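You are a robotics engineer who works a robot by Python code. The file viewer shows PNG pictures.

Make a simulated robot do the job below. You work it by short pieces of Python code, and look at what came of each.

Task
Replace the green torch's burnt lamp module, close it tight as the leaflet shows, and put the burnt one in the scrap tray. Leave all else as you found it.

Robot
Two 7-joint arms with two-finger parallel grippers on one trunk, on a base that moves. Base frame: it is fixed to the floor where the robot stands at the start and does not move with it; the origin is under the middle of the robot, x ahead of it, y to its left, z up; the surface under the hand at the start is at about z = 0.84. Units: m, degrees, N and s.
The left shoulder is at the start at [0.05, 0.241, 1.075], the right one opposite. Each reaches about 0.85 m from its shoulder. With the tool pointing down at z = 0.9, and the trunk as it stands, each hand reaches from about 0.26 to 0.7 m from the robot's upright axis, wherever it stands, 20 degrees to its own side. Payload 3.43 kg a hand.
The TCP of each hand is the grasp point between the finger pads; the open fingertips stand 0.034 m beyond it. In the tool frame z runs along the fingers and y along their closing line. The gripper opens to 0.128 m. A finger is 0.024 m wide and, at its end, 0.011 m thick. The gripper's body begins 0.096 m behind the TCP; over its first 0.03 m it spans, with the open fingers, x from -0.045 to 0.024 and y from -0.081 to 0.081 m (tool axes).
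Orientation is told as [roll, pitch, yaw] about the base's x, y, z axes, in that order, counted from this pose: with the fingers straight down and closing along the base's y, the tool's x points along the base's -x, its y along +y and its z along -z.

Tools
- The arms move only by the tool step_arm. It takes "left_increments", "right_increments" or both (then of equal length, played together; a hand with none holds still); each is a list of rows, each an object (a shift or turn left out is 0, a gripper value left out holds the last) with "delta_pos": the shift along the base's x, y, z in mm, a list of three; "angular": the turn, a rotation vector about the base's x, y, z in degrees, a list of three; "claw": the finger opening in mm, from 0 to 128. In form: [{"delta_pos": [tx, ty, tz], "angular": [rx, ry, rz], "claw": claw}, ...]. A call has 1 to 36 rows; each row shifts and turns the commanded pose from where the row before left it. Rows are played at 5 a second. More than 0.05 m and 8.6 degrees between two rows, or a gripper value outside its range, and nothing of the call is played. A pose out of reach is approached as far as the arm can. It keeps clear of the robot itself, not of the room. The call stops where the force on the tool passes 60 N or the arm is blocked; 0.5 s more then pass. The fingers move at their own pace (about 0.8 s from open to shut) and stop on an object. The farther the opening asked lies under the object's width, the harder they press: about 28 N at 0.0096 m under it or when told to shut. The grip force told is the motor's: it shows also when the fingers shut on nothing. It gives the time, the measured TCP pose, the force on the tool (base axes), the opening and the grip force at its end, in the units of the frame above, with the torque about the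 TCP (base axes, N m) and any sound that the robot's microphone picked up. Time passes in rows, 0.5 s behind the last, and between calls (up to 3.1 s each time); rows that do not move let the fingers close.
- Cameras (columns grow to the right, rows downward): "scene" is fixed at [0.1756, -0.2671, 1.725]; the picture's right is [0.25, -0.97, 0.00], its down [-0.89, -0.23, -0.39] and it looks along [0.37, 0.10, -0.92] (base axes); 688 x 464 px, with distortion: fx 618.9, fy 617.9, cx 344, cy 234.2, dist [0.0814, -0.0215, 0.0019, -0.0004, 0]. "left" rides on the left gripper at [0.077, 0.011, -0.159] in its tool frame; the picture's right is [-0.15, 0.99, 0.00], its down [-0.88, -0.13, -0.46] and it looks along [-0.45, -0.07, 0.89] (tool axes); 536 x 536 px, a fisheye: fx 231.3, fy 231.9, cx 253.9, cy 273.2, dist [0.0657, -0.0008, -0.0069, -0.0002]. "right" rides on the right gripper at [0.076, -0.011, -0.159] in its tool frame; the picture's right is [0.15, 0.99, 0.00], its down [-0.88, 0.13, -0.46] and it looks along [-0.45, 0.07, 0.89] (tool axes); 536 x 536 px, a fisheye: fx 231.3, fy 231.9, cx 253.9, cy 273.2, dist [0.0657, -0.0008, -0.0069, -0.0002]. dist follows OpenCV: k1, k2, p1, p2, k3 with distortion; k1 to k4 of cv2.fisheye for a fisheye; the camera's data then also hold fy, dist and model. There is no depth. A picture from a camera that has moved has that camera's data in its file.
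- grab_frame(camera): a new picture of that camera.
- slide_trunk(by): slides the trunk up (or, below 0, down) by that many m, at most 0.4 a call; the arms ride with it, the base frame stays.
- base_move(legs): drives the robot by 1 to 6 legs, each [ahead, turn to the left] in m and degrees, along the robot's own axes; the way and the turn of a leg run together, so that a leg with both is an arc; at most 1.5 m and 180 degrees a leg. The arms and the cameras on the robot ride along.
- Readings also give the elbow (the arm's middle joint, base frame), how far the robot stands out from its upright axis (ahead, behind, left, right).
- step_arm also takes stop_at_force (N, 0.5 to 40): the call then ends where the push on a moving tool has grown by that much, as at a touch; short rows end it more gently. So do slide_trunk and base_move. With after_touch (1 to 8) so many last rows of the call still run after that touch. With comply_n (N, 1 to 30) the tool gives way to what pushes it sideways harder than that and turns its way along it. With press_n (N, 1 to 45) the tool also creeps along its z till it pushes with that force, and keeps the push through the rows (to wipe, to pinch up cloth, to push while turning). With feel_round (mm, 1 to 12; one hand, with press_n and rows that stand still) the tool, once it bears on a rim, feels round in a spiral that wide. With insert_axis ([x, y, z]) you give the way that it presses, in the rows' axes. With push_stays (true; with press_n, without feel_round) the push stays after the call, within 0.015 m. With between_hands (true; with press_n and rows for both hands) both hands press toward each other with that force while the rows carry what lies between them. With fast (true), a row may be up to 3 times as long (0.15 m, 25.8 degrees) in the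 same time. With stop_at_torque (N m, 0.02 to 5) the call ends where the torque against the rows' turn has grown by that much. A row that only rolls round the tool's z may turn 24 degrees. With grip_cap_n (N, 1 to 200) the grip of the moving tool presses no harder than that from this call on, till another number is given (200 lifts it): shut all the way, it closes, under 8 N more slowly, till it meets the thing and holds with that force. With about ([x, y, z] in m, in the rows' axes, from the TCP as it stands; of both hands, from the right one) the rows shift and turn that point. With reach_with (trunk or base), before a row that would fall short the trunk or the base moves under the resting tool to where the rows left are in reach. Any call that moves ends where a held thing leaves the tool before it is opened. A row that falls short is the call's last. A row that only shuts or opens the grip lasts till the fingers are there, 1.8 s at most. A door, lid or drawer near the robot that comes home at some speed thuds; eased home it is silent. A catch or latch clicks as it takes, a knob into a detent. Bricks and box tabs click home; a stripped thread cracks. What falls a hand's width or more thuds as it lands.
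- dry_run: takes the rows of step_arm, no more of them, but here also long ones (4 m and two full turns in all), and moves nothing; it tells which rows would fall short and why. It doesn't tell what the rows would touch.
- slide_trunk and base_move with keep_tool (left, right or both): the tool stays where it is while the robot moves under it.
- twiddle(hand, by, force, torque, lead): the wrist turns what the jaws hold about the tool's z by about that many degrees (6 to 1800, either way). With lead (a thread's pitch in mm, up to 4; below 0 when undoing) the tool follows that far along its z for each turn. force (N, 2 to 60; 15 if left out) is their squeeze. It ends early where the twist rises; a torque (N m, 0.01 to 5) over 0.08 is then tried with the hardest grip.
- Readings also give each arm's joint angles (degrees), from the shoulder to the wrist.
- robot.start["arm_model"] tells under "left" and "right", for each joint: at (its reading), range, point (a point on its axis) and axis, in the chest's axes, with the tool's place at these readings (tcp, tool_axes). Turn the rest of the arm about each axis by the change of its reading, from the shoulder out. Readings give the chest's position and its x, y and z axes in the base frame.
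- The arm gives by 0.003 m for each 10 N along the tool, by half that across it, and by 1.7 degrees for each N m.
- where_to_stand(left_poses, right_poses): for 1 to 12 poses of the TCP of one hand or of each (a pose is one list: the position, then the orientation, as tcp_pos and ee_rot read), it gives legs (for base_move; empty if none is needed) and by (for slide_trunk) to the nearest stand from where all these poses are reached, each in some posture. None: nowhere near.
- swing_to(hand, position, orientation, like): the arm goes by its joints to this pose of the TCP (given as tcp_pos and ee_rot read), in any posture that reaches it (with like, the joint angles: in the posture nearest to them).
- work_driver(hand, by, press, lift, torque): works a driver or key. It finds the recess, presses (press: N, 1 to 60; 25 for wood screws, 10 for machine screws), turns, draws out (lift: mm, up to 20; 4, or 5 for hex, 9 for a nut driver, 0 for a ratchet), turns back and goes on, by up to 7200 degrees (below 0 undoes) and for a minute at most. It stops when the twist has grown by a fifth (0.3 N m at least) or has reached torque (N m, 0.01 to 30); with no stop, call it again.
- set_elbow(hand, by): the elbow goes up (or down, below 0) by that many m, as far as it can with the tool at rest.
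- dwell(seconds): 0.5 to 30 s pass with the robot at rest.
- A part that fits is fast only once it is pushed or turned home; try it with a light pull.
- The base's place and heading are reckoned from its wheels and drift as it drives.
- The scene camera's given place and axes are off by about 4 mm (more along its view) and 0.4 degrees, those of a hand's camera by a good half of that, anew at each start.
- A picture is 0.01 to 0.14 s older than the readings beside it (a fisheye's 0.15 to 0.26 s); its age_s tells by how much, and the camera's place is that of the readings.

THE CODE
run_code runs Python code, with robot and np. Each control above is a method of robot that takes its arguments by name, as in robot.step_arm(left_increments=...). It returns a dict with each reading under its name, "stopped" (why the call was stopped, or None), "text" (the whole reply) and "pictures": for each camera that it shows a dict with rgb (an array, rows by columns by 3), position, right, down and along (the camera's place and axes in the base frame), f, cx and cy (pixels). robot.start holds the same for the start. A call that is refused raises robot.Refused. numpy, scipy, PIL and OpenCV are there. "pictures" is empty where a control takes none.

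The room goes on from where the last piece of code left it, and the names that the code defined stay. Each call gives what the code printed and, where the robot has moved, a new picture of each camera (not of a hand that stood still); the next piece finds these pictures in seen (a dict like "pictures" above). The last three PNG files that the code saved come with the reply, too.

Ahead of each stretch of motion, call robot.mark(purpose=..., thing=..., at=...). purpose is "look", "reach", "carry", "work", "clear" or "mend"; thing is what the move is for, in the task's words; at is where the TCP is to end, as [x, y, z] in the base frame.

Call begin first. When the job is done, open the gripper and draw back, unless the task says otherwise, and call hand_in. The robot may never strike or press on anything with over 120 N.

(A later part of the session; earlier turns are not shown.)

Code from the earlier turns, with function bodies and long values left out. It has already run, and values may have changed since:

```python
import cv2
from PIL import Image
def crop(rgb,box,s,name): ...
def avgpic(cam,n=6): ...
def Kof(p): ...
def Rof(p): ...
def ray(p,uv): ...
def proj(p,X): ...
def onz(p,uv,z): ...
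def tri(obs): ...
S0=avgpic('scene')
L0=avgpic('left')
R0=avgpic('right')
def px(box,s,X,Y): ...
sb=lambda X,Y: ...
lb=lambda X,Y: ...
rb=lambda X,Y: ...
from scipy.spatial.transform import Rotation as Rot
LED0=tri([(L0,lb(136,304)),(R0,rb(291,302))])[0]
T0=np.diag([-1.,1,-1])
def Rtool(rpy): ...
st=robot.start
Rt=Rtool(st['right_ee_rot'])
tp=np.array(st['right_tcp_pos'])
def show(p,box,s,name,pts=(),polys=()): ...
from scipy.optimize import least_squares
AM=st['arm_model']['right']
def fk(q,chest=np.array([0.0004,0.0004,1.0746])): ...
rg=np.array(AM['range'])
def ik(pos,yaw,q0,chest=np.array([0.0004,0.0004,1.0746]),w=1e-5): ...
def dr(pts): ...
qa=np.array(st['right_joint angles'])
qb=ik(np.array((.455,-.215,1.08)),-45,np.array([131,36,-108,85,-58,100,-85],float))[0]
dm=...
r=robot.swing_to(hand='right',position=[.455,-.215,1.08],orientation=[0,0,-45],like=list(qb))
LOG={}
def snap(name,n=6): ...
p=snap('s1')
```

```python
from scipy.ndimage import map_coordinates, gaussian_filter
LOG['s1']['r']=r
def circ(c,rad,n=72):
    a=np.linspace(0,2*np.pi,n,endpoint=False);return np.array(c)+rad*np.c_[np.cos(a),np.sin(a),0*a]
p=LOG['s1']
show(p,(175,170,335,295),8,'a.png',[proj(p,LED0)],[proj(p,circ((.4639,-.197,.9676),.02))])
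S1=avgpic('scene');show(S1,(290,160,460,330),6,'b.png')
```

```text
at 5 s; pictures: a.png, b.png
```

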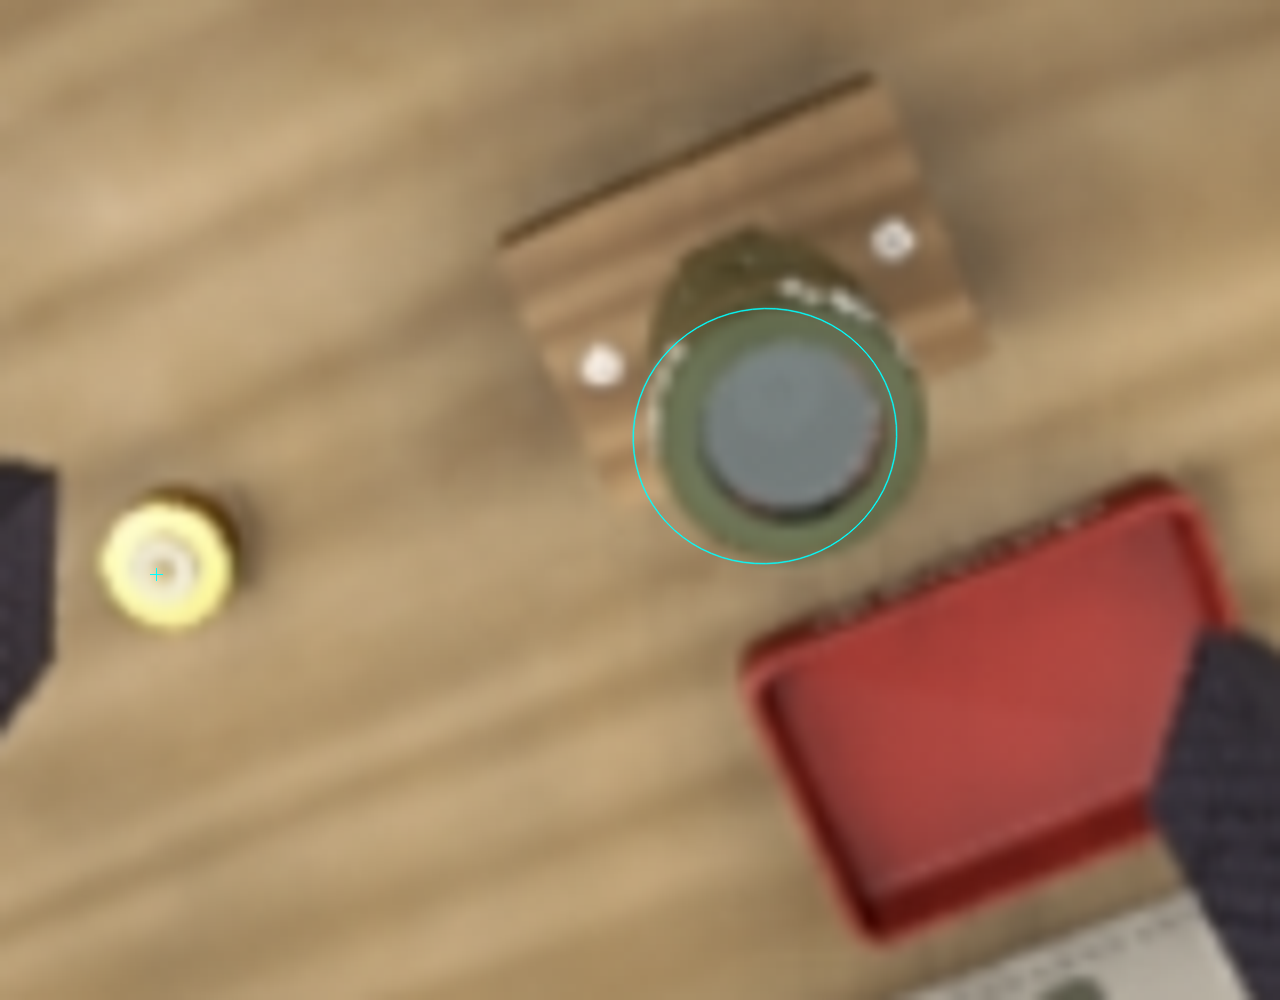

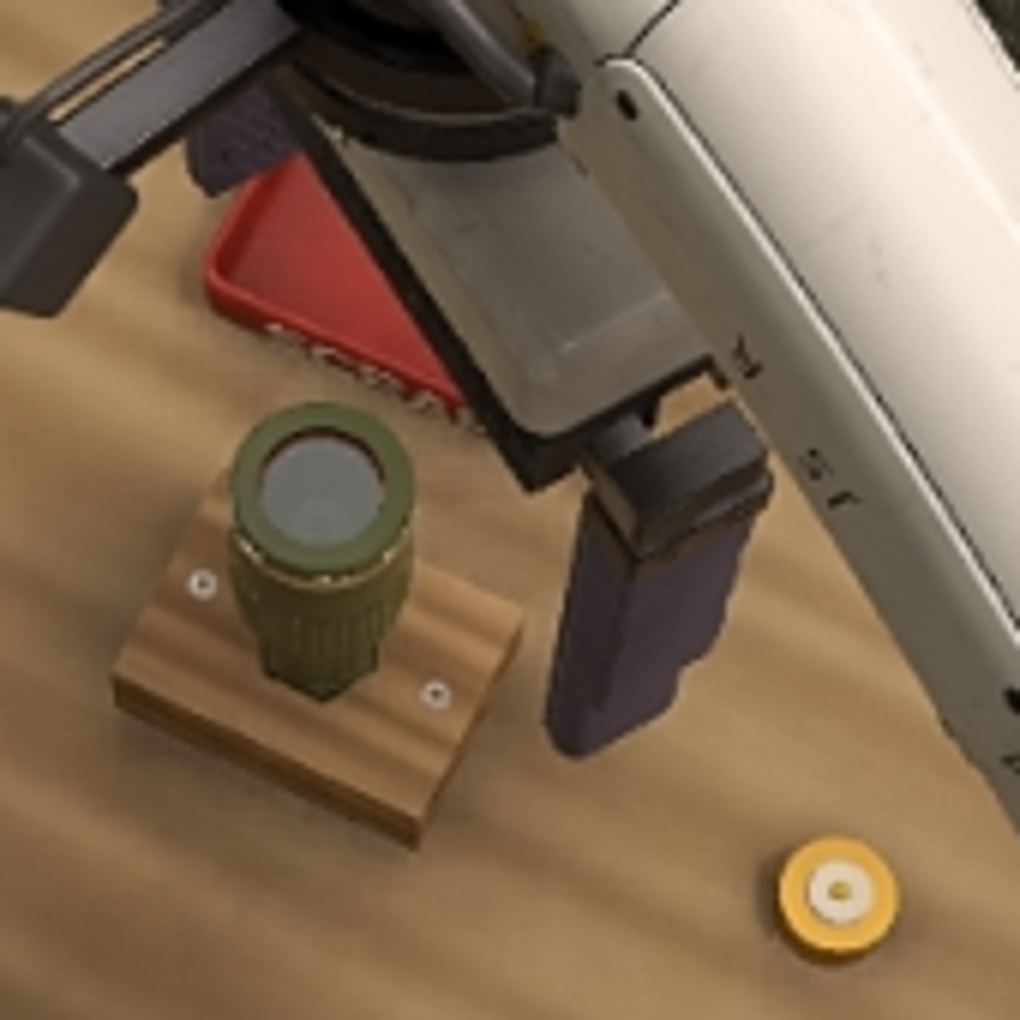

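```python
def corr(p,d):
    q=dict(p);R=Rof(p);q['position']=p['position']+R@d[:3];R=R@Rot.from_rotvec(d[3:]).as_matrix()
    q['right'],q['down'],q['along']=R.T;return q
b1=lambda X,Y:px((175,170),8,X,Y); fb=lambda X,Y:px((150,210),7,X,Y)
P1=LOG['s1']
OBS=[('scene',S0,'led',sb(840,890),.3),('left',L0,'led',lb(136,304),.3),('right',R0,'led',rb(291,302),.3),('right',P1,'led',b1(163,569),.3),
('scene',S0,'head',sb(323,485),.3),('left',L0,'head',lb(370,463),.4),('right',P1,'head',b1(793,432),.3),
('scene',S0,'sl',sb(202,583),.3),('left',L0,'sl',lb(670,320),.3),('right',P1,'sl',b1(893,240),.3),
('scene',S0,'sr',sb(436,694),.3),('right',R0,'sr',rb(679,441),.6),('right',P1,'sr',b1(601,365),.3),
('scene',S0,'c1',sb(113,670),.6),('left',L0,'c1',lb(697,203),.6),('right',P1,'c1',b1(877,82),.6),
('scene',S0,'c2',sb(420,818),.6),('left',L0,'c2',lb(406,201),.6),('right',P1,'c2',b1(497,250),.6),
('scene',S0,'c1b',sb(115,706),.6),('left',L0,'c1b',lb(735,183),.6),
('scene',S0,'c3',sb(524,610),.6),('right',R0,'c3',rb(582,516),.6)]
FIX=[('right',R0,tp+Rt@np.array([.012,-.06415,.034]),fb(226,131),1.0),('right',R0,tp+Rt@np.array([-.012,-.06415,.034]),fb(224,300),1.0),
('right',R0,tp+Rt@np.array([.012,.06415,.034]),fb(1222,268),1.0),('right',R0,tp+Rt@np.array([-.012,.06415,.034]),fb(1179,427),1.0)]
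CAMS=['scene','left','right']
def BA(extra=None,verbose=True):
    names=sorted(set(o[2] for o in OBS))
    X0=np.array([tri([(o[1],o[3]) for o in OBS if o[2]==n])[0] for n in names])
    sig=np.r_[[.004,.004,.008],[.007]*3,[.0025]*3,[.004]*3,[.0025]*3,[.004]*3]
    def f(x):
        D=dict(zip(CAMS,x[:18].reshape(3,6)));X=dict(zip(names,x[18:].reshape(-1,3)))
        res=[(proj(corr(p,D[c]),X[n])-uv)/s for c,p,n,uv,s in OBS]+[(proj(corr(p,D[c]),Y)-uv)/s for c,p,Y,uv,s in FIX]
        res.append(x[:18]/sig);res.append([(X['sl'][2]-X['sr'][2])/.0002])
        if extra: res.append(extra(D,X))
        return np.concatenate(res)
    s=least_squares(f,np.r_[np.zeros(18),X0.ravel()],x_scale=0.001)
    sd=np.sqrt(np.diag(np.linalg.inv(s.jac.T@s.jac)))
    D=dict(zip(CAMS,s.x[:18].reshape(3,6)));X=dict(zip(names,s.x[18:].reshape(-1,3)))
    if verbose:
        print('cost',s.cost,np.abs(s.fun).max());print({k:v.round(4) for k,v in D.items()})
        for i,n in enumerate(names):print(n,X[n].round(4),sd[18+3*i:21+3*i].round(4))
        print('mid screws',((X['sl']+X['sr'])/2).round(4))
    return D,X
D,X=BA()
```

```text
cost 9.02170024828188 1.4420775384015392
{'scene': array([-0.0022,  0.0008, -0.0061, -0.0069,  0.0066,  0.0019]), 'left': array([ 0.0013,  0.0018,  0.002 , -0.0004,  0.0013, -0.0004]), 'right': array([-0.    ,  0.0009,  0.0013, -0.0002,  0.0034,  0.001 ])}
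c1 [ 0.4454 -0.1467  0.8669] [0.0011 0.0009 0.0034]
c1b [ 0.4457 -0.1458  0.8396] [0.0013 0.0011 0.0039]
c2 [ 0.4281 -0.228   0.8657] [0.001  0.001  0.0031]
c3 [ 0.4884 -0.2402  0.8606] [0.002  0.0012 0.0046]
head [ 0.4666 -0.1933  0.9689] [0.0007 0.0006 0.0022]
led [ 0.4379 -0.3303  0.8595] [0.0007 0.0008 0.0018]
sl [ 0.4727 -0.1621  0.8686] [0.0008 0.0008 0.0022]
sr [ 0.4588 -0.2247  0.8686] [0.0008 0.0007 0.0022]
mid screws [ 0.4658 -0.1934  0.8686]
at 5 s; pictures: none, as the robot has not moved
```

```python
CUR=dict(pos=np.array(r['right_tcp_pos']),rot=np.array(r['right_ee_rot']),w=r['right_gripper_width']*1000)
def upd(r,show_=True):
    global LAST
    LAST=r
    CUR.update(pos=np.array(r['right_tcp_pos']),rot=np.array(r['right_ee_rot']),w=r['right_gripper_width']*1000)
    if show_: print('\n'.join(l for l in r['text'].split('\n') if not l.startswith(('left_','trunk','stands','chest axes','robot x','right_elbow'))),'\nstopped:',r['stopped'])
    return r
def snap(name,n=7):
    rs=[robot.grab_frame(camera='right')['pictures']['right'] for i in range(n)]
    p=dict(rs[-1]);p['rgb']=np.mean([q['rgb'] for q in rs[1:]],axis=0).round().astype(np.uint8)
    p['r']={k:v for k,v in LAST.items() if k!='pictures'};LOG[name]=p;return p
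def rows_to(way,yaw=None,claw=None,v=25.,claw_span=(0,1),rot_span=(0,1),blend=0.02,nmin=2):
    # smooth path through waypoints (corners rounded); v = mean mm per row
    pts=[CUR['pos']]+[np.array(w,float) for w in way]
    path=[pts[0]]
    for i in range(1,len(pts)-1):
        a,b,c=pts[i-1:i+2];la=np.linalg.norm(b-a);lc=np.linalg.norm(c-b)
        s=b+(a-b)/la*min(blend,la/2);e=b+(c-b)/lc*min(blend,lc/2)
        path+=[(1-t)**2*s+2*t*(1-t)*b+t*t*e for t in np.linspace(0,1,12)]
    path.append(pts[-1]);path=np.array(path)
    L=np.r_[0,np.cumsum(np.linalg.norm(np.diff(path,axis=0),axis=1))]
    rv=np.zeros(3)
    if yaw is not None:
        rv=np.degrees((Rot.from_euler('z',yaw,degrees=True)*Rot.from_euler('xyz',CUR['rot'],degrees=True).inv()).as_rotvec())
    n=int(max(nmin,np.ceil(L[-1]*1000/v),np.ceil(np.linalg.norm(rv)/8.0/(rot_span[1]-rot_span[0]))))
    t=np.linspace(0,1,n+1);s=0.35*t+0.65*(3*t*t-2*t**3)
    Pp=np.array([np.interp(s*L[-1],L,path[:,k]) for k in range(3)]).T
    fr=np.clip((t-rot_span[0])/(rot_span[1]-rot_span[0]),0,1);fc=np.clip((t-claw_span[0])/(claw_span[1]-claw_span[0]),0,1)
    rows=[]
    for i in range(n):
        row={'delta_pos':[float(x) for x in (Pp[i+1]-Pp[i])*1000],'angular':[float(x) for x in rv*(fr[i+1]-fr[i])]}
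        if claw is not None and fc[i+1]>0: row['claw']=float(claw if abs(claw-CUR['w'])<25 else CUR['w']+(claw-CUR['w'])*fc[i+1])
        rows.append(row)
    return rows
def go(way,extra=(),kw={},**k): return upd(robot.step_arm(right_increments=rows_to(way,**k)+list(extra),**kw))
go([(.4663,-.1934,1.010)],yaw=-105,claw=54)
p=snap('s2');pc=corr(p,D['right'])
show(p,(185,175,325,300),8,'a.png',[proj(pc,X[k]) for k in X],[proj(pc,circ(X['head'],.02))])
show(p,(110,130,250,260),8,'b.png',[proj(pc,X[k]) for k in X])
print({k:proj(pc,X[k]).round(1) for k in X})
```

```text
clock: 7.5
right_tcp_pos: [0.4682, -0.1934, 1.0096]
right_ee_rot: [0.0, 0.0, -104.8]
right_wrist_force: [0.2, -0.2, 0.0]
right_torque: [-0.02, 0.03, 0.01]
right_gripper_width: 0.0537
right_gripper_force: 0.2
right_joint angles: [128.2, 36.2, -112.7, 91.7, -60.1, 91.2, -25.6]
right joints allow a turn about the tool's z of: [210.0, -150.0]
chest position: [0.0004, 0.0004, 1.0751] 
stopped: None
{'c1': array([231.8, 188.1]), 'c1b': array([233.7, 185.2]), 'c2': array([228.1, 247.8]), 'c3': array([271.3, 250. ]), 'head': array([252.2, 248.4]), 'led': array([244.6, 304.5]), 'sl': array([254.4, 197.4]), 'sr': array([249.4, 243.9])}
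at 7 s; pictures: scene, right, a.png, b.png
```

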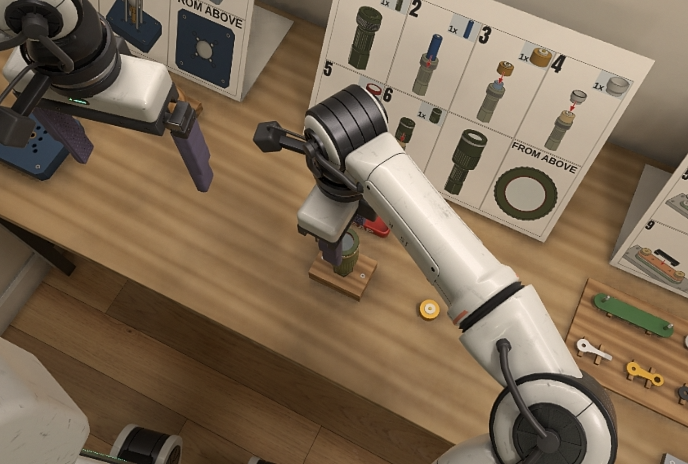

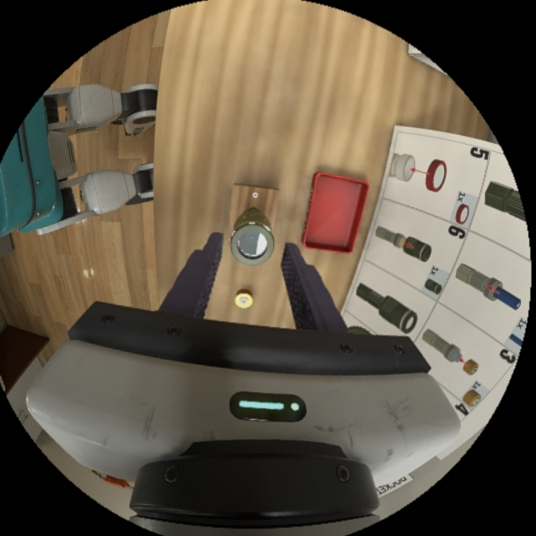

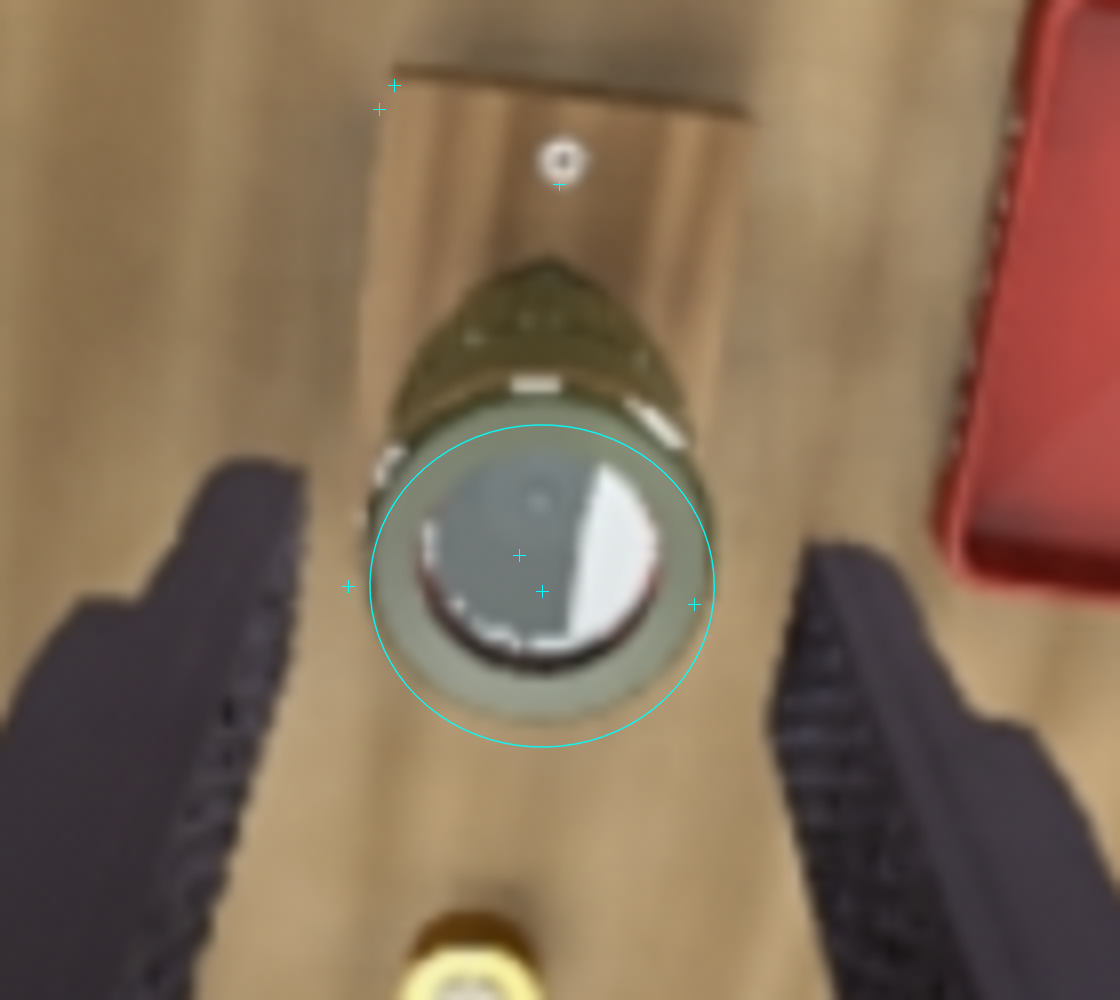

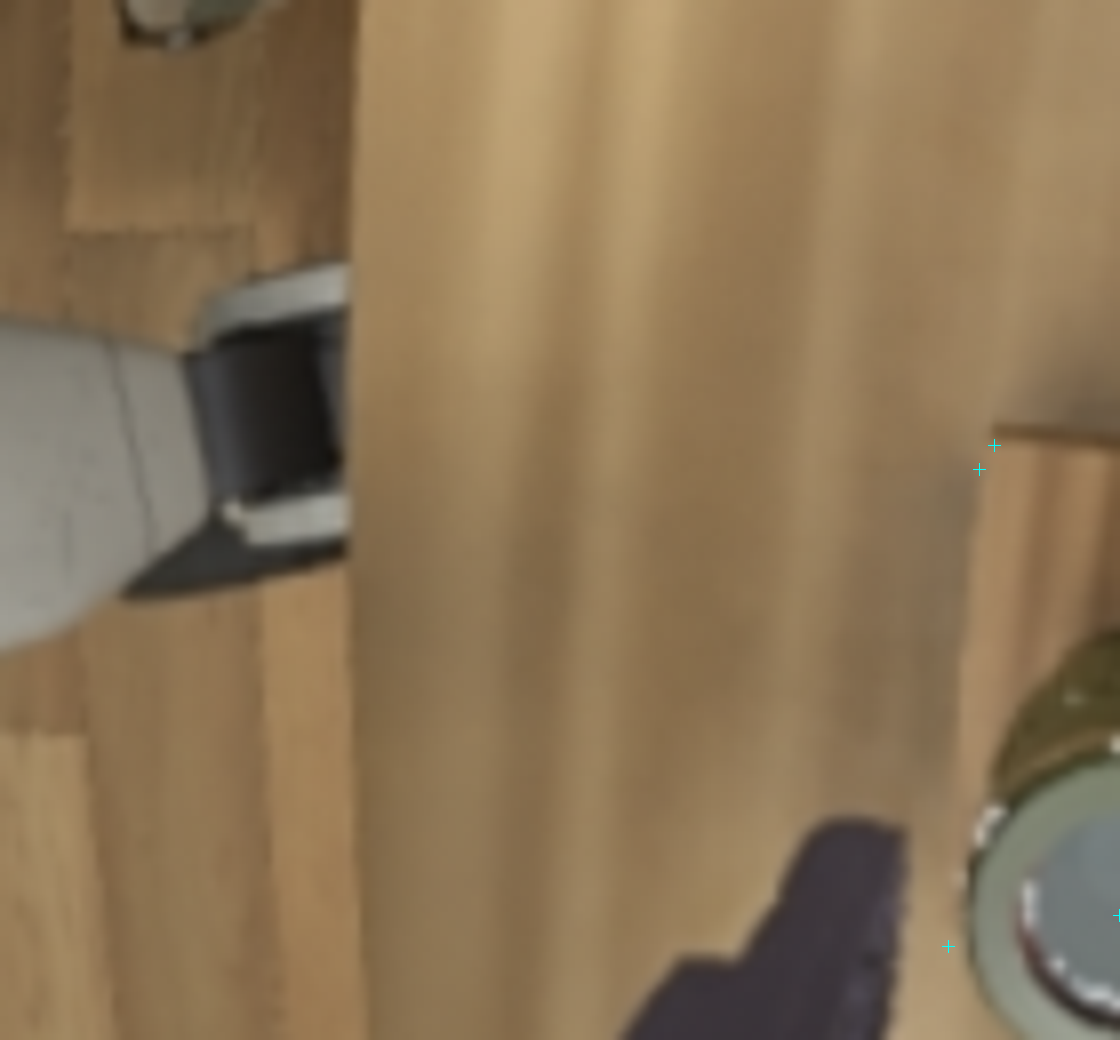

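```python
P2=LOG['s2'];R0['r']=st
def camtool(p):
    r=p['r'];Rt=Rtool(r['right_ee_rot']);return (Rt.T@(p['position']-np.array(r['right_tcp_pos']))).round(4),np.degrees(Rot.from_matrix(Rt.T@Rof(p)).as_rotvec()).round(2)
for p in (R0,P1,P2):print(camtool(p))
b2=lambda X,Y:px((185,175),8,X,Y)
show(P2,(215,275,275,325),12,'a.png')
show(P2,(290,160,390,265),8,'b.png')
```

```text
(array([ 0.0756, -0.0108, -0.1596]), array([-22.31, -19.24,  80.03]))
(array([ 0.0756, -0.0103, -0.1611]), array([-22.3 , -19.32,  80.04]))
(array([ 0.0777, -0.0123, -0.1608]), array([-22.42, -19.35,  79.98]))
at 7 s; pictures: a.png, b.png
```

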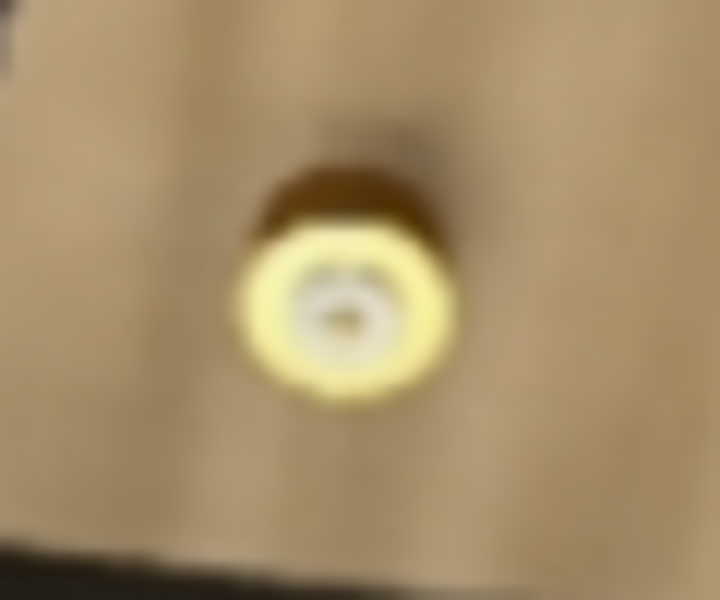

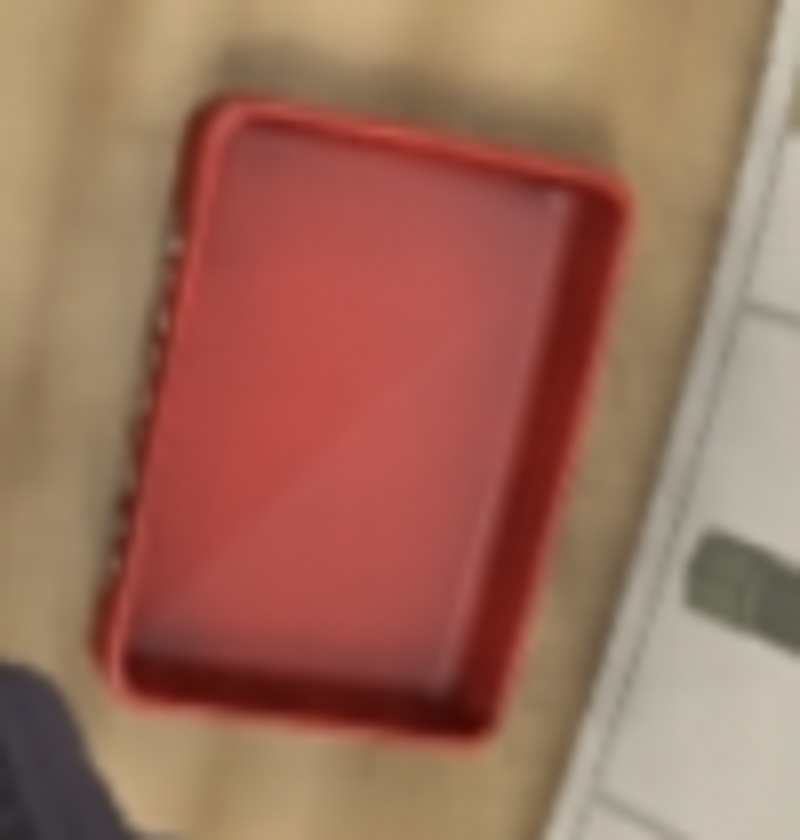

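```python
def ests(p):
    r=p['r'];Rt=Rtool(r['right_ee_rot']);f=fk(np.array(r['right_joint angles']),np.array(r['chest position']))
    return np.array(r['right_tcp_pos']),p['position']-Rt@np.array([.076,-.011,-.1595]),f[0],Rot.from_matrix(f[1]@T0).as_euler('xyz',degrees=True)
for p in (R0,P1,P2):print([e.round(4) for e in ests(p)])
# feature matches on table-plane rectified views
def ortho(p,z=0.84,x=(0.1,0.9),y=(-0.7,0.4),res=0.001):
    xs=np.arange(x[1],x[0],-res);ys=np.arange(y[1],y[0],-res)
    G=np.stack([np.repeat(xs,len(ys)),np.tile(ys,len(xs)),np.full(len(xs)*len(ys),z)],1)
    uv=proj(p,G).reshape(len(xs),len(ys),2).astype(np.float32)
    return cv2.remap(p['rgb'],uv[...,0],uv[...,1],cv2.INTER_CUBIC),uv
Os=[ortho(corr(p,D['right'])) for p in (R0,P1,P2)]
Image.fromarray(np.vstack([np.hstack([Os[0][0],Os[1][0]]),np.hstack([Os[2][0],ortho(corr(S0,D['scene']))[0]])])).save('a.png')
```

```text
[array([ 0.3214, -0.3941,  1.1168]), array([ 0.3218, -0.3939,  1.1169]), array([ 0.3216, -0.3936,  1.1166]), array([ 0.1393, -0.0586, -0.0284])]
[array([ 0.4542, -0.2147,  1.0794]), array([ 0.4549, -0.2145,  1.081 ]), array([ 0.4551, -0.2141,  1.0796]), array([ -0.1029,  -0.151 , -45.0399])]
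[array([ 0.4682, -0.1934,  1.0096]), array([ 0.4674, -0.1914,  1.0109]), array([ 0.4679, -0.1924,  1.0101]), array([ 3.740000e-02, -1.450000e-01, -1.047811e+02])]
at 7 s; pictures: none, as the robot has not moved
```

```python
RC0=np.mean([Rot.from_matrix(Rtool(p['r']['right_ee_rot']).T@Rof(p)).as_rotvec() for p in (R0,P1,P2)],axis=0);RC0=Rot.from_rotvec(RC0).as_matrix()
TC0=np.array([.076,-.011,-.1595])
def fused(p):
    e=ests(p);t=0.25*e[0]+0.25*e[1]+0.5*e[2]
    R=Rot.from_matrix([Rtool(p['r']['right_ee_rot']),Rof(p)@RC0.T,Rtool(e[3])]).mean().as_matrix()
    return t,R
def camat(p,d,dp=np.zeros(6)):
    t,R=p.setdefault('fused',fused(p)) if 'fused' not in p else p['fused']
    t=t+dp[:3];R=Rot.from_rotvec(dp[3:]).as_matrix()@R
    q=dict(p);q['position']=t+R@TC0;q['right'],q['down'],q['along']=(R@RC0).T;q['tcp']=t;q['Rt']=R
    return corr(q,d)
def toolcam(d):
    q=dict(R0);q['position']=TC0;q['right'],q['down'],q['along']=RC0.T;return corr(q,d)
LOG['s0']=R0
OB=[(('s0' if o[1] is R0 else 's1') if o[0]=='right' else o[0],o[2],o[3],o[4]) for o in OBS]
OB+=[('s2','head',b2(540,560),.3),('s2','sl',b2(562,161),.25),('s2','led',px((215,275),12,344,320),.3),('s2','c1',b2(385,79),.6),('s2','c1b',b2(397,62),.6),('s2','c4',b2(755,124),.6),('s1','c4',b1(992,349),.6)]
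TIP=[([.012,-.06415,.034],fb(226,131)),([-.012,-.06415,.034],fb(224,300)),([.012,.06415,.034],fb(1222,268)),([-.012,.06415,.034],fb(1179,427)),
([.012,-.02685,.034],b2(305,466)),([.012,.02685,.034],b2(804,540)),([-.012,.02685,.034],b2(769,712))]
def BA2():
    names=sorted(set(o[1] for o in OB));views=sorted(set(o[0] for o in OB if o[0] in LOG))
    base=lambda v:S0 if v=='scene' else L0 if v=='left' else LOG[v]
    X0=np.array([tri([(base(o[0]),o[2]) for o in OB if o[1]==n])[0] for n in names])
    sig=np.r_[[.004,.004,.008],[.007]*3,[.0025]*3,[.004]*3,[.0025]*3,[.004]*3,np.tile([.0005]*3+[.001]*3,len(views)),.001]
    m=len(sig)
    def un(x):
        D=dict(zip(CAMS,x[:18].reshape(3,6)));X=dict(zip(names,x[m:].reshape(-1,3)))
        C={v:camat(LOG[v],D['right'],x[18+6*i:24+6*i]) for i,v in enumerate(views)};C['scene']=corr(S0,D['scene']);C['left']=corr(L0,D['left'])
        return D,X,C
    def f(x):
        D,X,C=un(x);tc=toolcam(D['right'])
        res=[(proj(C[v],X[n])-uv)/s for v,n,uv,s in OB]+[(proj(tc,np.array(Y)+[0,np.sign(Y[1])*x[m-1],0])-uv)/.6 for Y,uv in TIP]
        res+=[x[:m]/sig,[(X['sl'][2]-X['sr'][2])/.0002],((X['sl']+X['sr'])/2-X['head'])[:2]/.0007]
        return np.concatenate(res)
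    s=least_squares(f,np.r_[np.zeros(m),X0.ravel()],x_scale=0.001)
    sd=np.sqrt(np.diag(np.linalg.inv(s.jac.T@s.jac)));D,X,C=un(s.x)
    print('cost',s.cost,np.abs(s.fun).max(),np.abs(s.fun).argmax()//2,'gap',s.x[m-1]);print({k:v.round(4) for k,v in D.items()})
    for i,n in enumerate(names):print(n,X[n].round(4),sd[m+3*i:m+3+3*i].round(4))
    for v in views:print(v,LOG[v]['fused'][0].round(4),C[v]['tcp'].round(4))
    print('mid screws',((X['sl']+X['sr'])/2).round(4));return D,X,C
D,X,C=BA2()
print('head in tool',C['s2']['Rt'].T@(X['head']-C['s2']['tcp']))
show(P2,(185,175,325,300),8,'a.png',[proj(C['s2'],X[k]) for k in X]+[proj(toolcam(D['right']),t[0]) for t in TIP[4:]],[proj(C['s2'],circ(X['head'],r_)) for r_ in (.0195,.014)])
```

```text
cost 30.328595377560074 2.9345361939462578 36 gap 0.0011517000762527863
{'scene': array([-0.0029,  0.0012, -0.0033, -0.0051,  0.0057,  0.005 ]), 'left': array([ 0.0032,  0.0024,  0.0019, -0.0017,  0.0031,  0.0017]), 'right': array([-0.0007,  0.0014, -0.0014, -0.0014,  0.009 ,  0.0016])}
c1 [ 0.4473 -0.1442  0.8642] [0.0007 0.0008 0.0027]
c1b [ 0.4476 -0.1435  0.8376] [0.0008 0.0008 0.003 ]
c2 [ 0.4292 -0.2258  0.8649] [0.0009 0.0009 0.0029]
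c3 [ 0.4881 -0.2382  0.8637] [0.002  0.0011 0.0046]
c4 [ 0.5061 -0.1569  0.8654] [0.0012 0.0009 0.0055]
head [ 0.4675 -0.1915  0.9683] [0.0005 0.0005 0.0014]
led [ 0.4387 -0.3278  0.859 ] [0.0006 0.0007 0.0017]
sl [ 0.4744 -0.16    0.8673] [0.0005 0.0006 0.0019]
sr [ 0.4602 -0.2226  0.8674] [0.0006 0.0006 0.0019]
s0 [ 0.3216 -0.3938  1.1167] [ 0.3215 -0.3939  1.1166]
s1 [ 0.4548 -0.2143  1.0799] [ 0.4549 -0.2137  1.0797]
s2 [ 0.4678 -0.1924  1.0102] [ 0.4677 -0.193   1.0106]
mid screws [ 0.4673 -0.1913  0.8673]
head in tool [ 0.00147547 -0.00057026  0.0423106 ]
at 7 s; pictures: a.png
```

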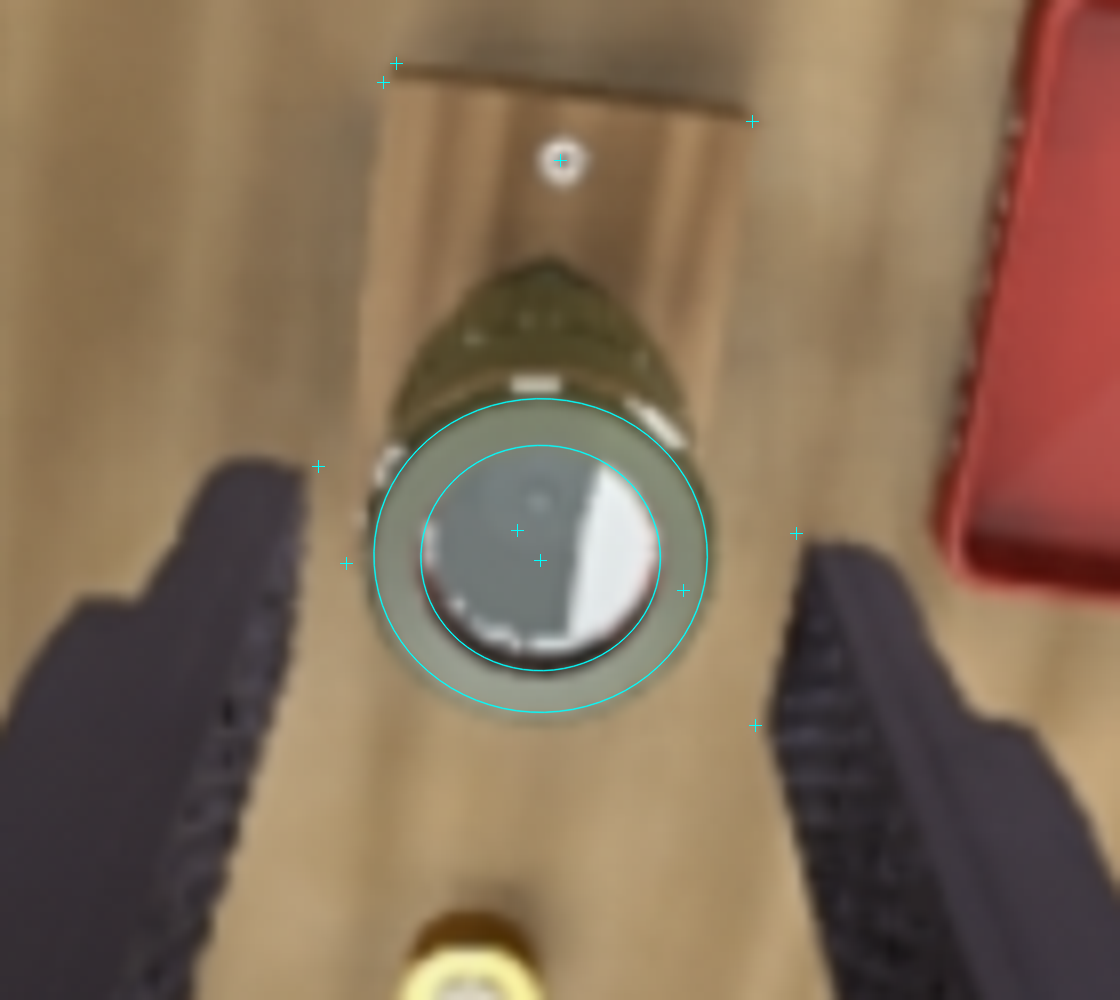

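```python
CUR['pos']=C['s2']['tcp'].copy();CUR['rot']=np.array([0,-.05,-104.8])
def upd(r,show_=True):
    global LAST
    LAST=r;CUR['w']=r['right_gripper_width']*1000
    f=fk(np.array(r['right_joint angles']),np.array(r['chest position']))
    if show_: print('\n'.join(l for l in r['text'].split('\n') if not l.startswith(('left','trunk','stands','chest','robot x','right_elbow'))),'\nstopped:',r['stopped'],'| cmd',CUR['pos'].round(4),CUR['rot'].round(1),'fk',f[0].round(4))
    return r
def play(rows,**kw):
    r=robot.step_arm(right_increments=rows,**kw)
    R=Rot.from_euler('xyz',CUR['rot'],degrees=True)
    for w in rows:
        CUR['pos']=CUR['pos']+np.array(w.get('delta_pos',[0,0,0]))/1000;R=Rot.from_rotvec(w.get('angular',[0,0,0]),degrees=True)*R
    CUR['rot']=R.as_euler('xyz',degrees=True)
    return upd(r)
def go(way,extra=(),kw={},**k): return play(rows_to(way,**k)+list(extra),**kw)
Z={'delta_pos':[0,0,0]}
go([(.4675,-.1915,.966)],yaw=-104.8,v=11,claw=48,extra=[{'claw':0},Z,Z,Z],kw=dict(grip_cap_n=20))
p=snap('s3');c=camat(p,D['right']);print(ests(p))
show(p,(185,185,325,310),8,'a.png',[proj(c,X[k]) for k in X],[proj(c,circ(X['head'],r_)) for r_ in (.0203,.014)])
```

```text
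clock: 10.1
right_tcp_pos: [0.4664, -0.1916, 0.9663]
right_ee_rot: [0.4, 0.0, -104.8]
right_wrist_force: [-0.5, 0.2, 0.6]
right_mean force: [-0.55, 0.21, -0.12]
right_torque: [-0.03, 0.06, -0.04]
right_gripper_width: 0.0416
right_gripper_force: 16.5
right_joint angles: [125.3, 37.5, -115.3, 96.2, -63.2, 85.3, -23.9]
right joints allow a turn about the tool's z of: [210.0, -150.0] 
stopped: None | cmd [ 0.4675 -0.1915  0.966 ] [   0.     0.  -104.8] fk [ 0.4665 -0.1914  0.9665]
(array([ 0.4664, -0.1916,  0.9663]), array([ 0.46749749, -0.19287285,  0.96598068]), array([ 0.46653124, -0.19135967,  0.96654283]), array([ 2.25400663e-01,  2.20623284e-02, -1.04703581e+02]))
at 10 s; pictures: scene, right, a.png
```

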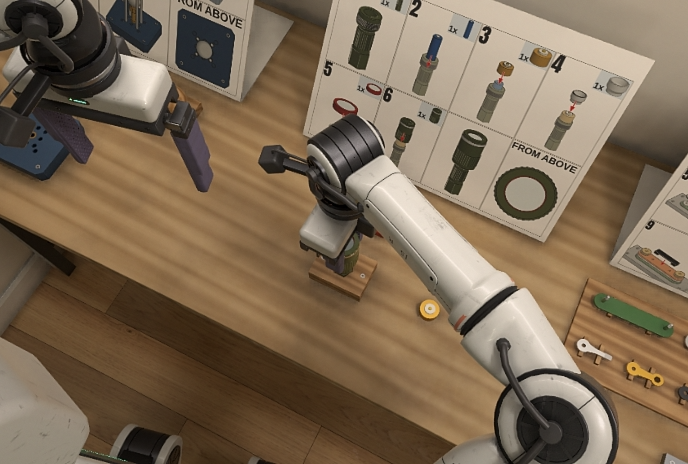

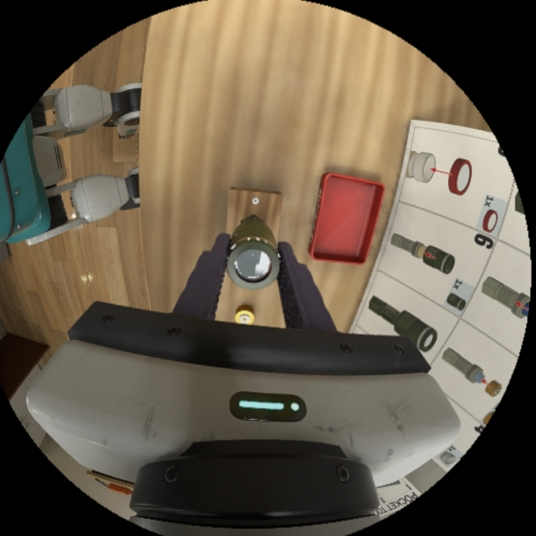

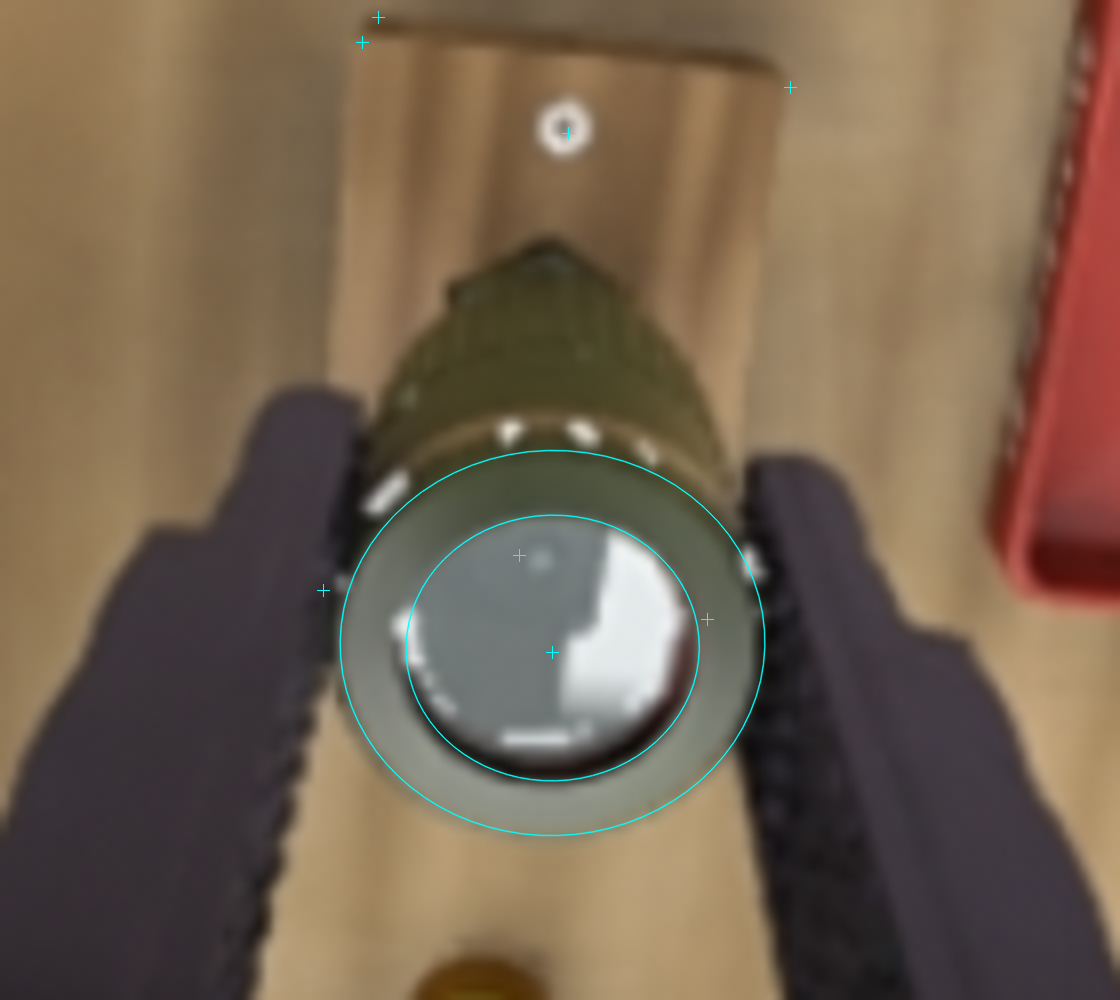

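```python
robot.mark(purpose='work',thing="green torch's head",at=[.4675,-.1915,.971])
r=upd(robot.twiddle(hand='right',by=-1080,force=20,torque=1.0,lead=-2))
p=snap('s4');c=camat(p,D['right']);print(ests(p))
show(p,(185,185,325,310),8,'a.png',[proj(c,X[k]) for k in X],[proj(c,circ(X['head'],r_)) for r_ in (.0203,.014)])
Lp=avgpic('left');show(Lp,(80,195,200,305),8,'b.png')
```

```text
clock: 15.6
right_tcp_pos: [0.4679, -0.1911, 0.971]
right_ee_rot: [0.2, -0.2, 25.1]
right_wrist_force: [-0.4, 1.0, -3.3]
right_torque: [0.03, 0.08, 0.0]
right_gripper_width: 0.0416
right_gripper_force: 16.8
right_joint angles: [112.2, 40.1, -96.4, 95.3, -72.3, 96.2, -149.8]
fingers rolled: -130.0
strokes: 2
stopped: it has come off its thread and is still held 
stopped: it has come off its thread and is still held | cmd [ 0.4675 -0.1915  0.966 ] [   0.     0.  -104.8] fk [ 0.4677 -0.1901  0.9718]
(array([ 0.4679, -0.1911,  0.971 ]), array([ 0.46852453, -0.19195954,  0.97160563]), array([ 0.46772513, -0.19014341,  0.97179786]), array([ 0.17801236, -0.12514905, 25.04585056]))
at 16 s; pictures: scene, right, a.png, b.png
```

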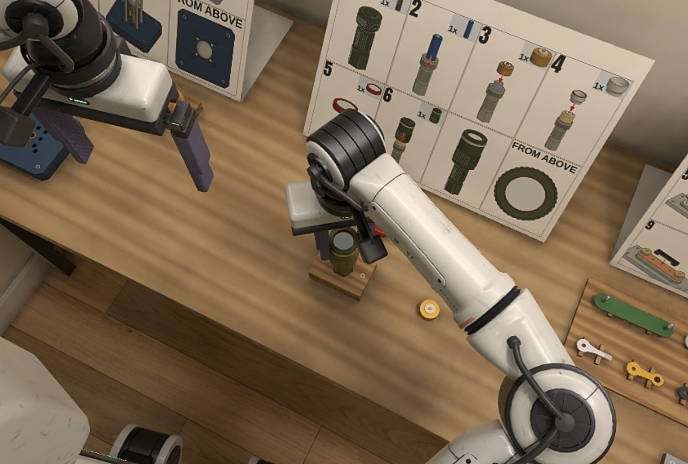

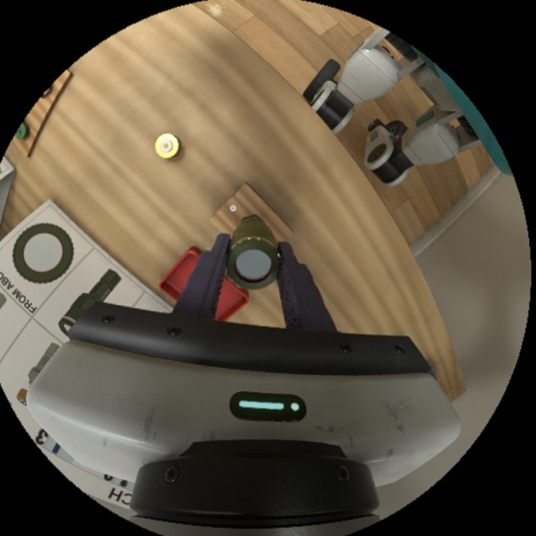

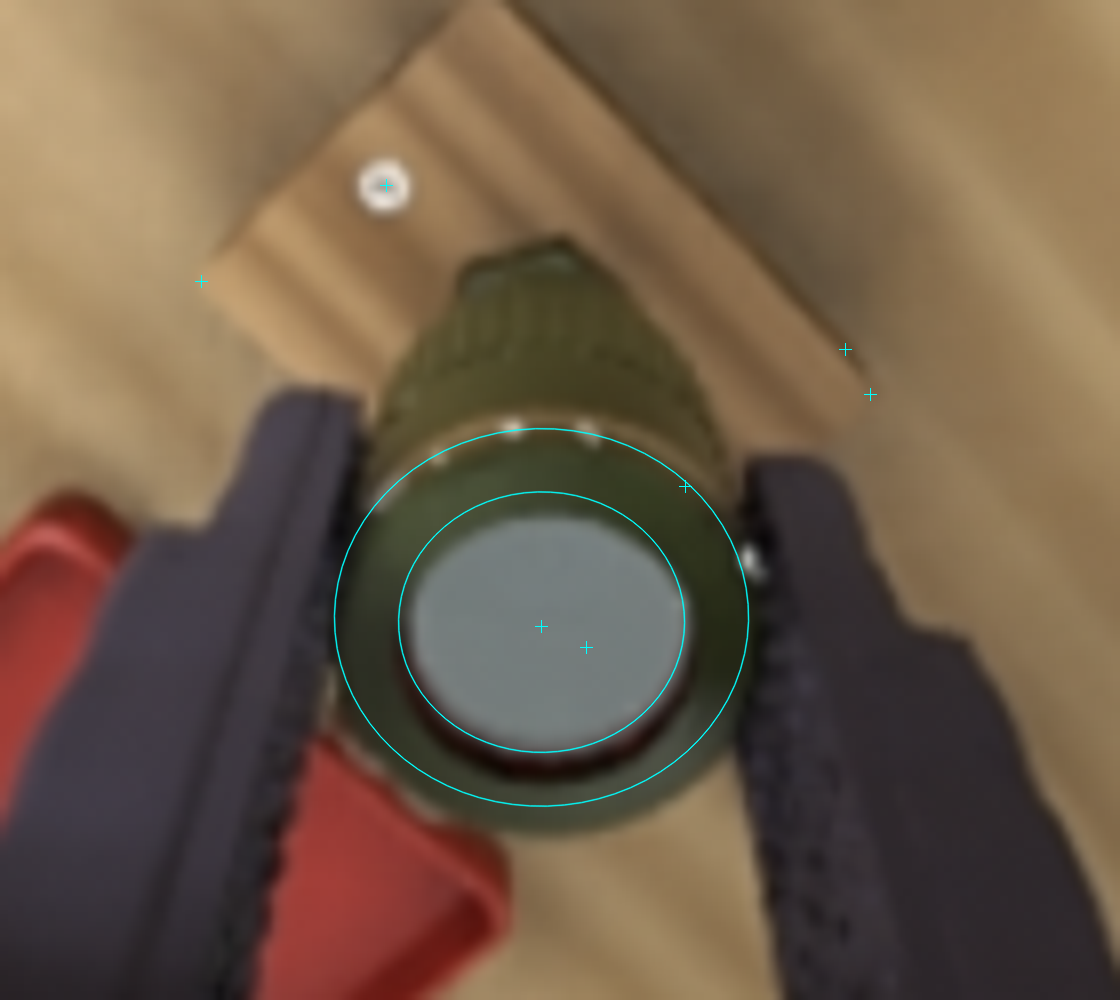

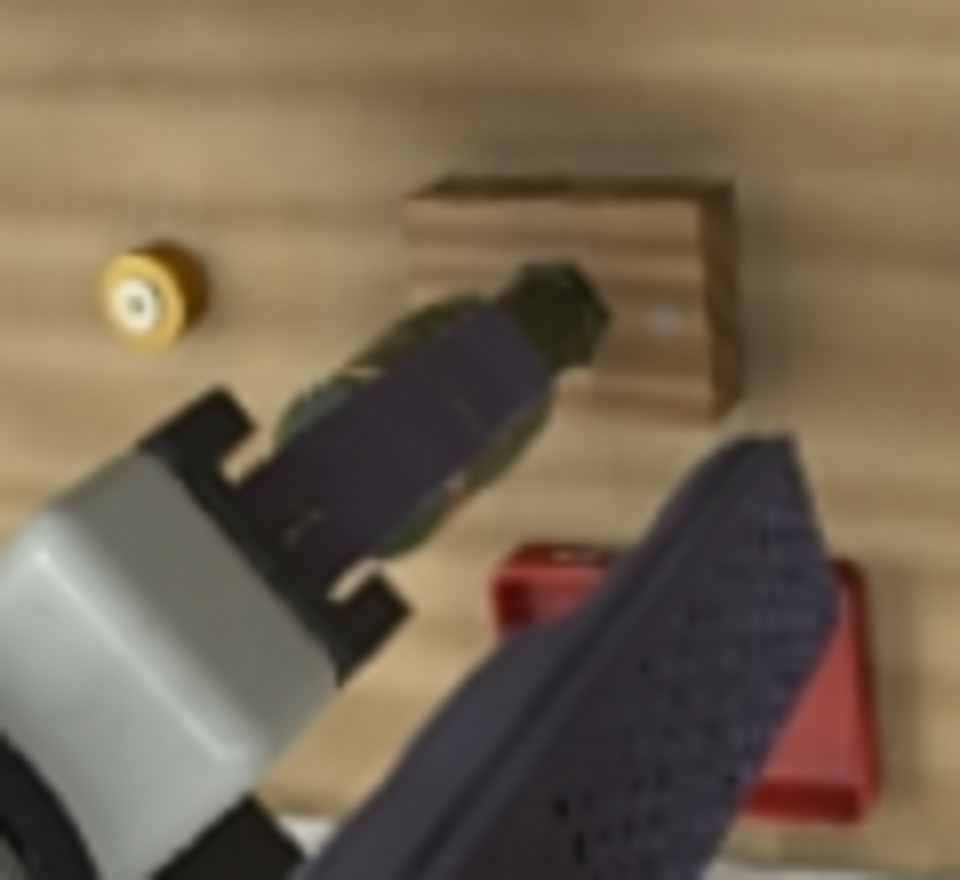

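```python
CUR['pos']=np.array([.4675,-.1915,.9713]);CUR['rot']=np.array([0,0,25.2])
r=upd(robot.dwell(seconds=1))
Sp=avgpic('scene')
def big(p,box,s): return np.array(Image.fromarray(p['rgb']).crop(box).resize((int((box[2]-box[0])*s),int((box[3]-box[1])*s)),Image.BICUBIC))
g=lambda a:(255*(a/255.)**0.65).astype(np.uint8)
Image.fromarray(g(np.hstack([big(S0,(315,215,375,290),12),big(Sp,(315,215,375,290),12)]))).save('a.png')
```

```text
clock: 16.6
right_tcp_pos: [0.4679, -0.1911, 0.971]
right_ee_rot: [0.2, -0.2, 25.1]
right_wrist_force: [-1.0, -0.4, -1.7]
right_mean force: [-0.15, 0.01, -2.6]
right_torque: [0.03, 0.03, -0.01]
right_gripper_width: 0.0416
right_gripper_force: 16.8
right_joint angles: [112.2, 40.1, -96.4, 95.3, -72.3, 96.2, -149.8] 
stopped: None | cmd [ 0.4675 -0.1915  0.9713] [ 0.   0.  25.2] fk [ 0.4677 -0.1901  0.9718]
at 17 s; pictures: scene, a.png
```

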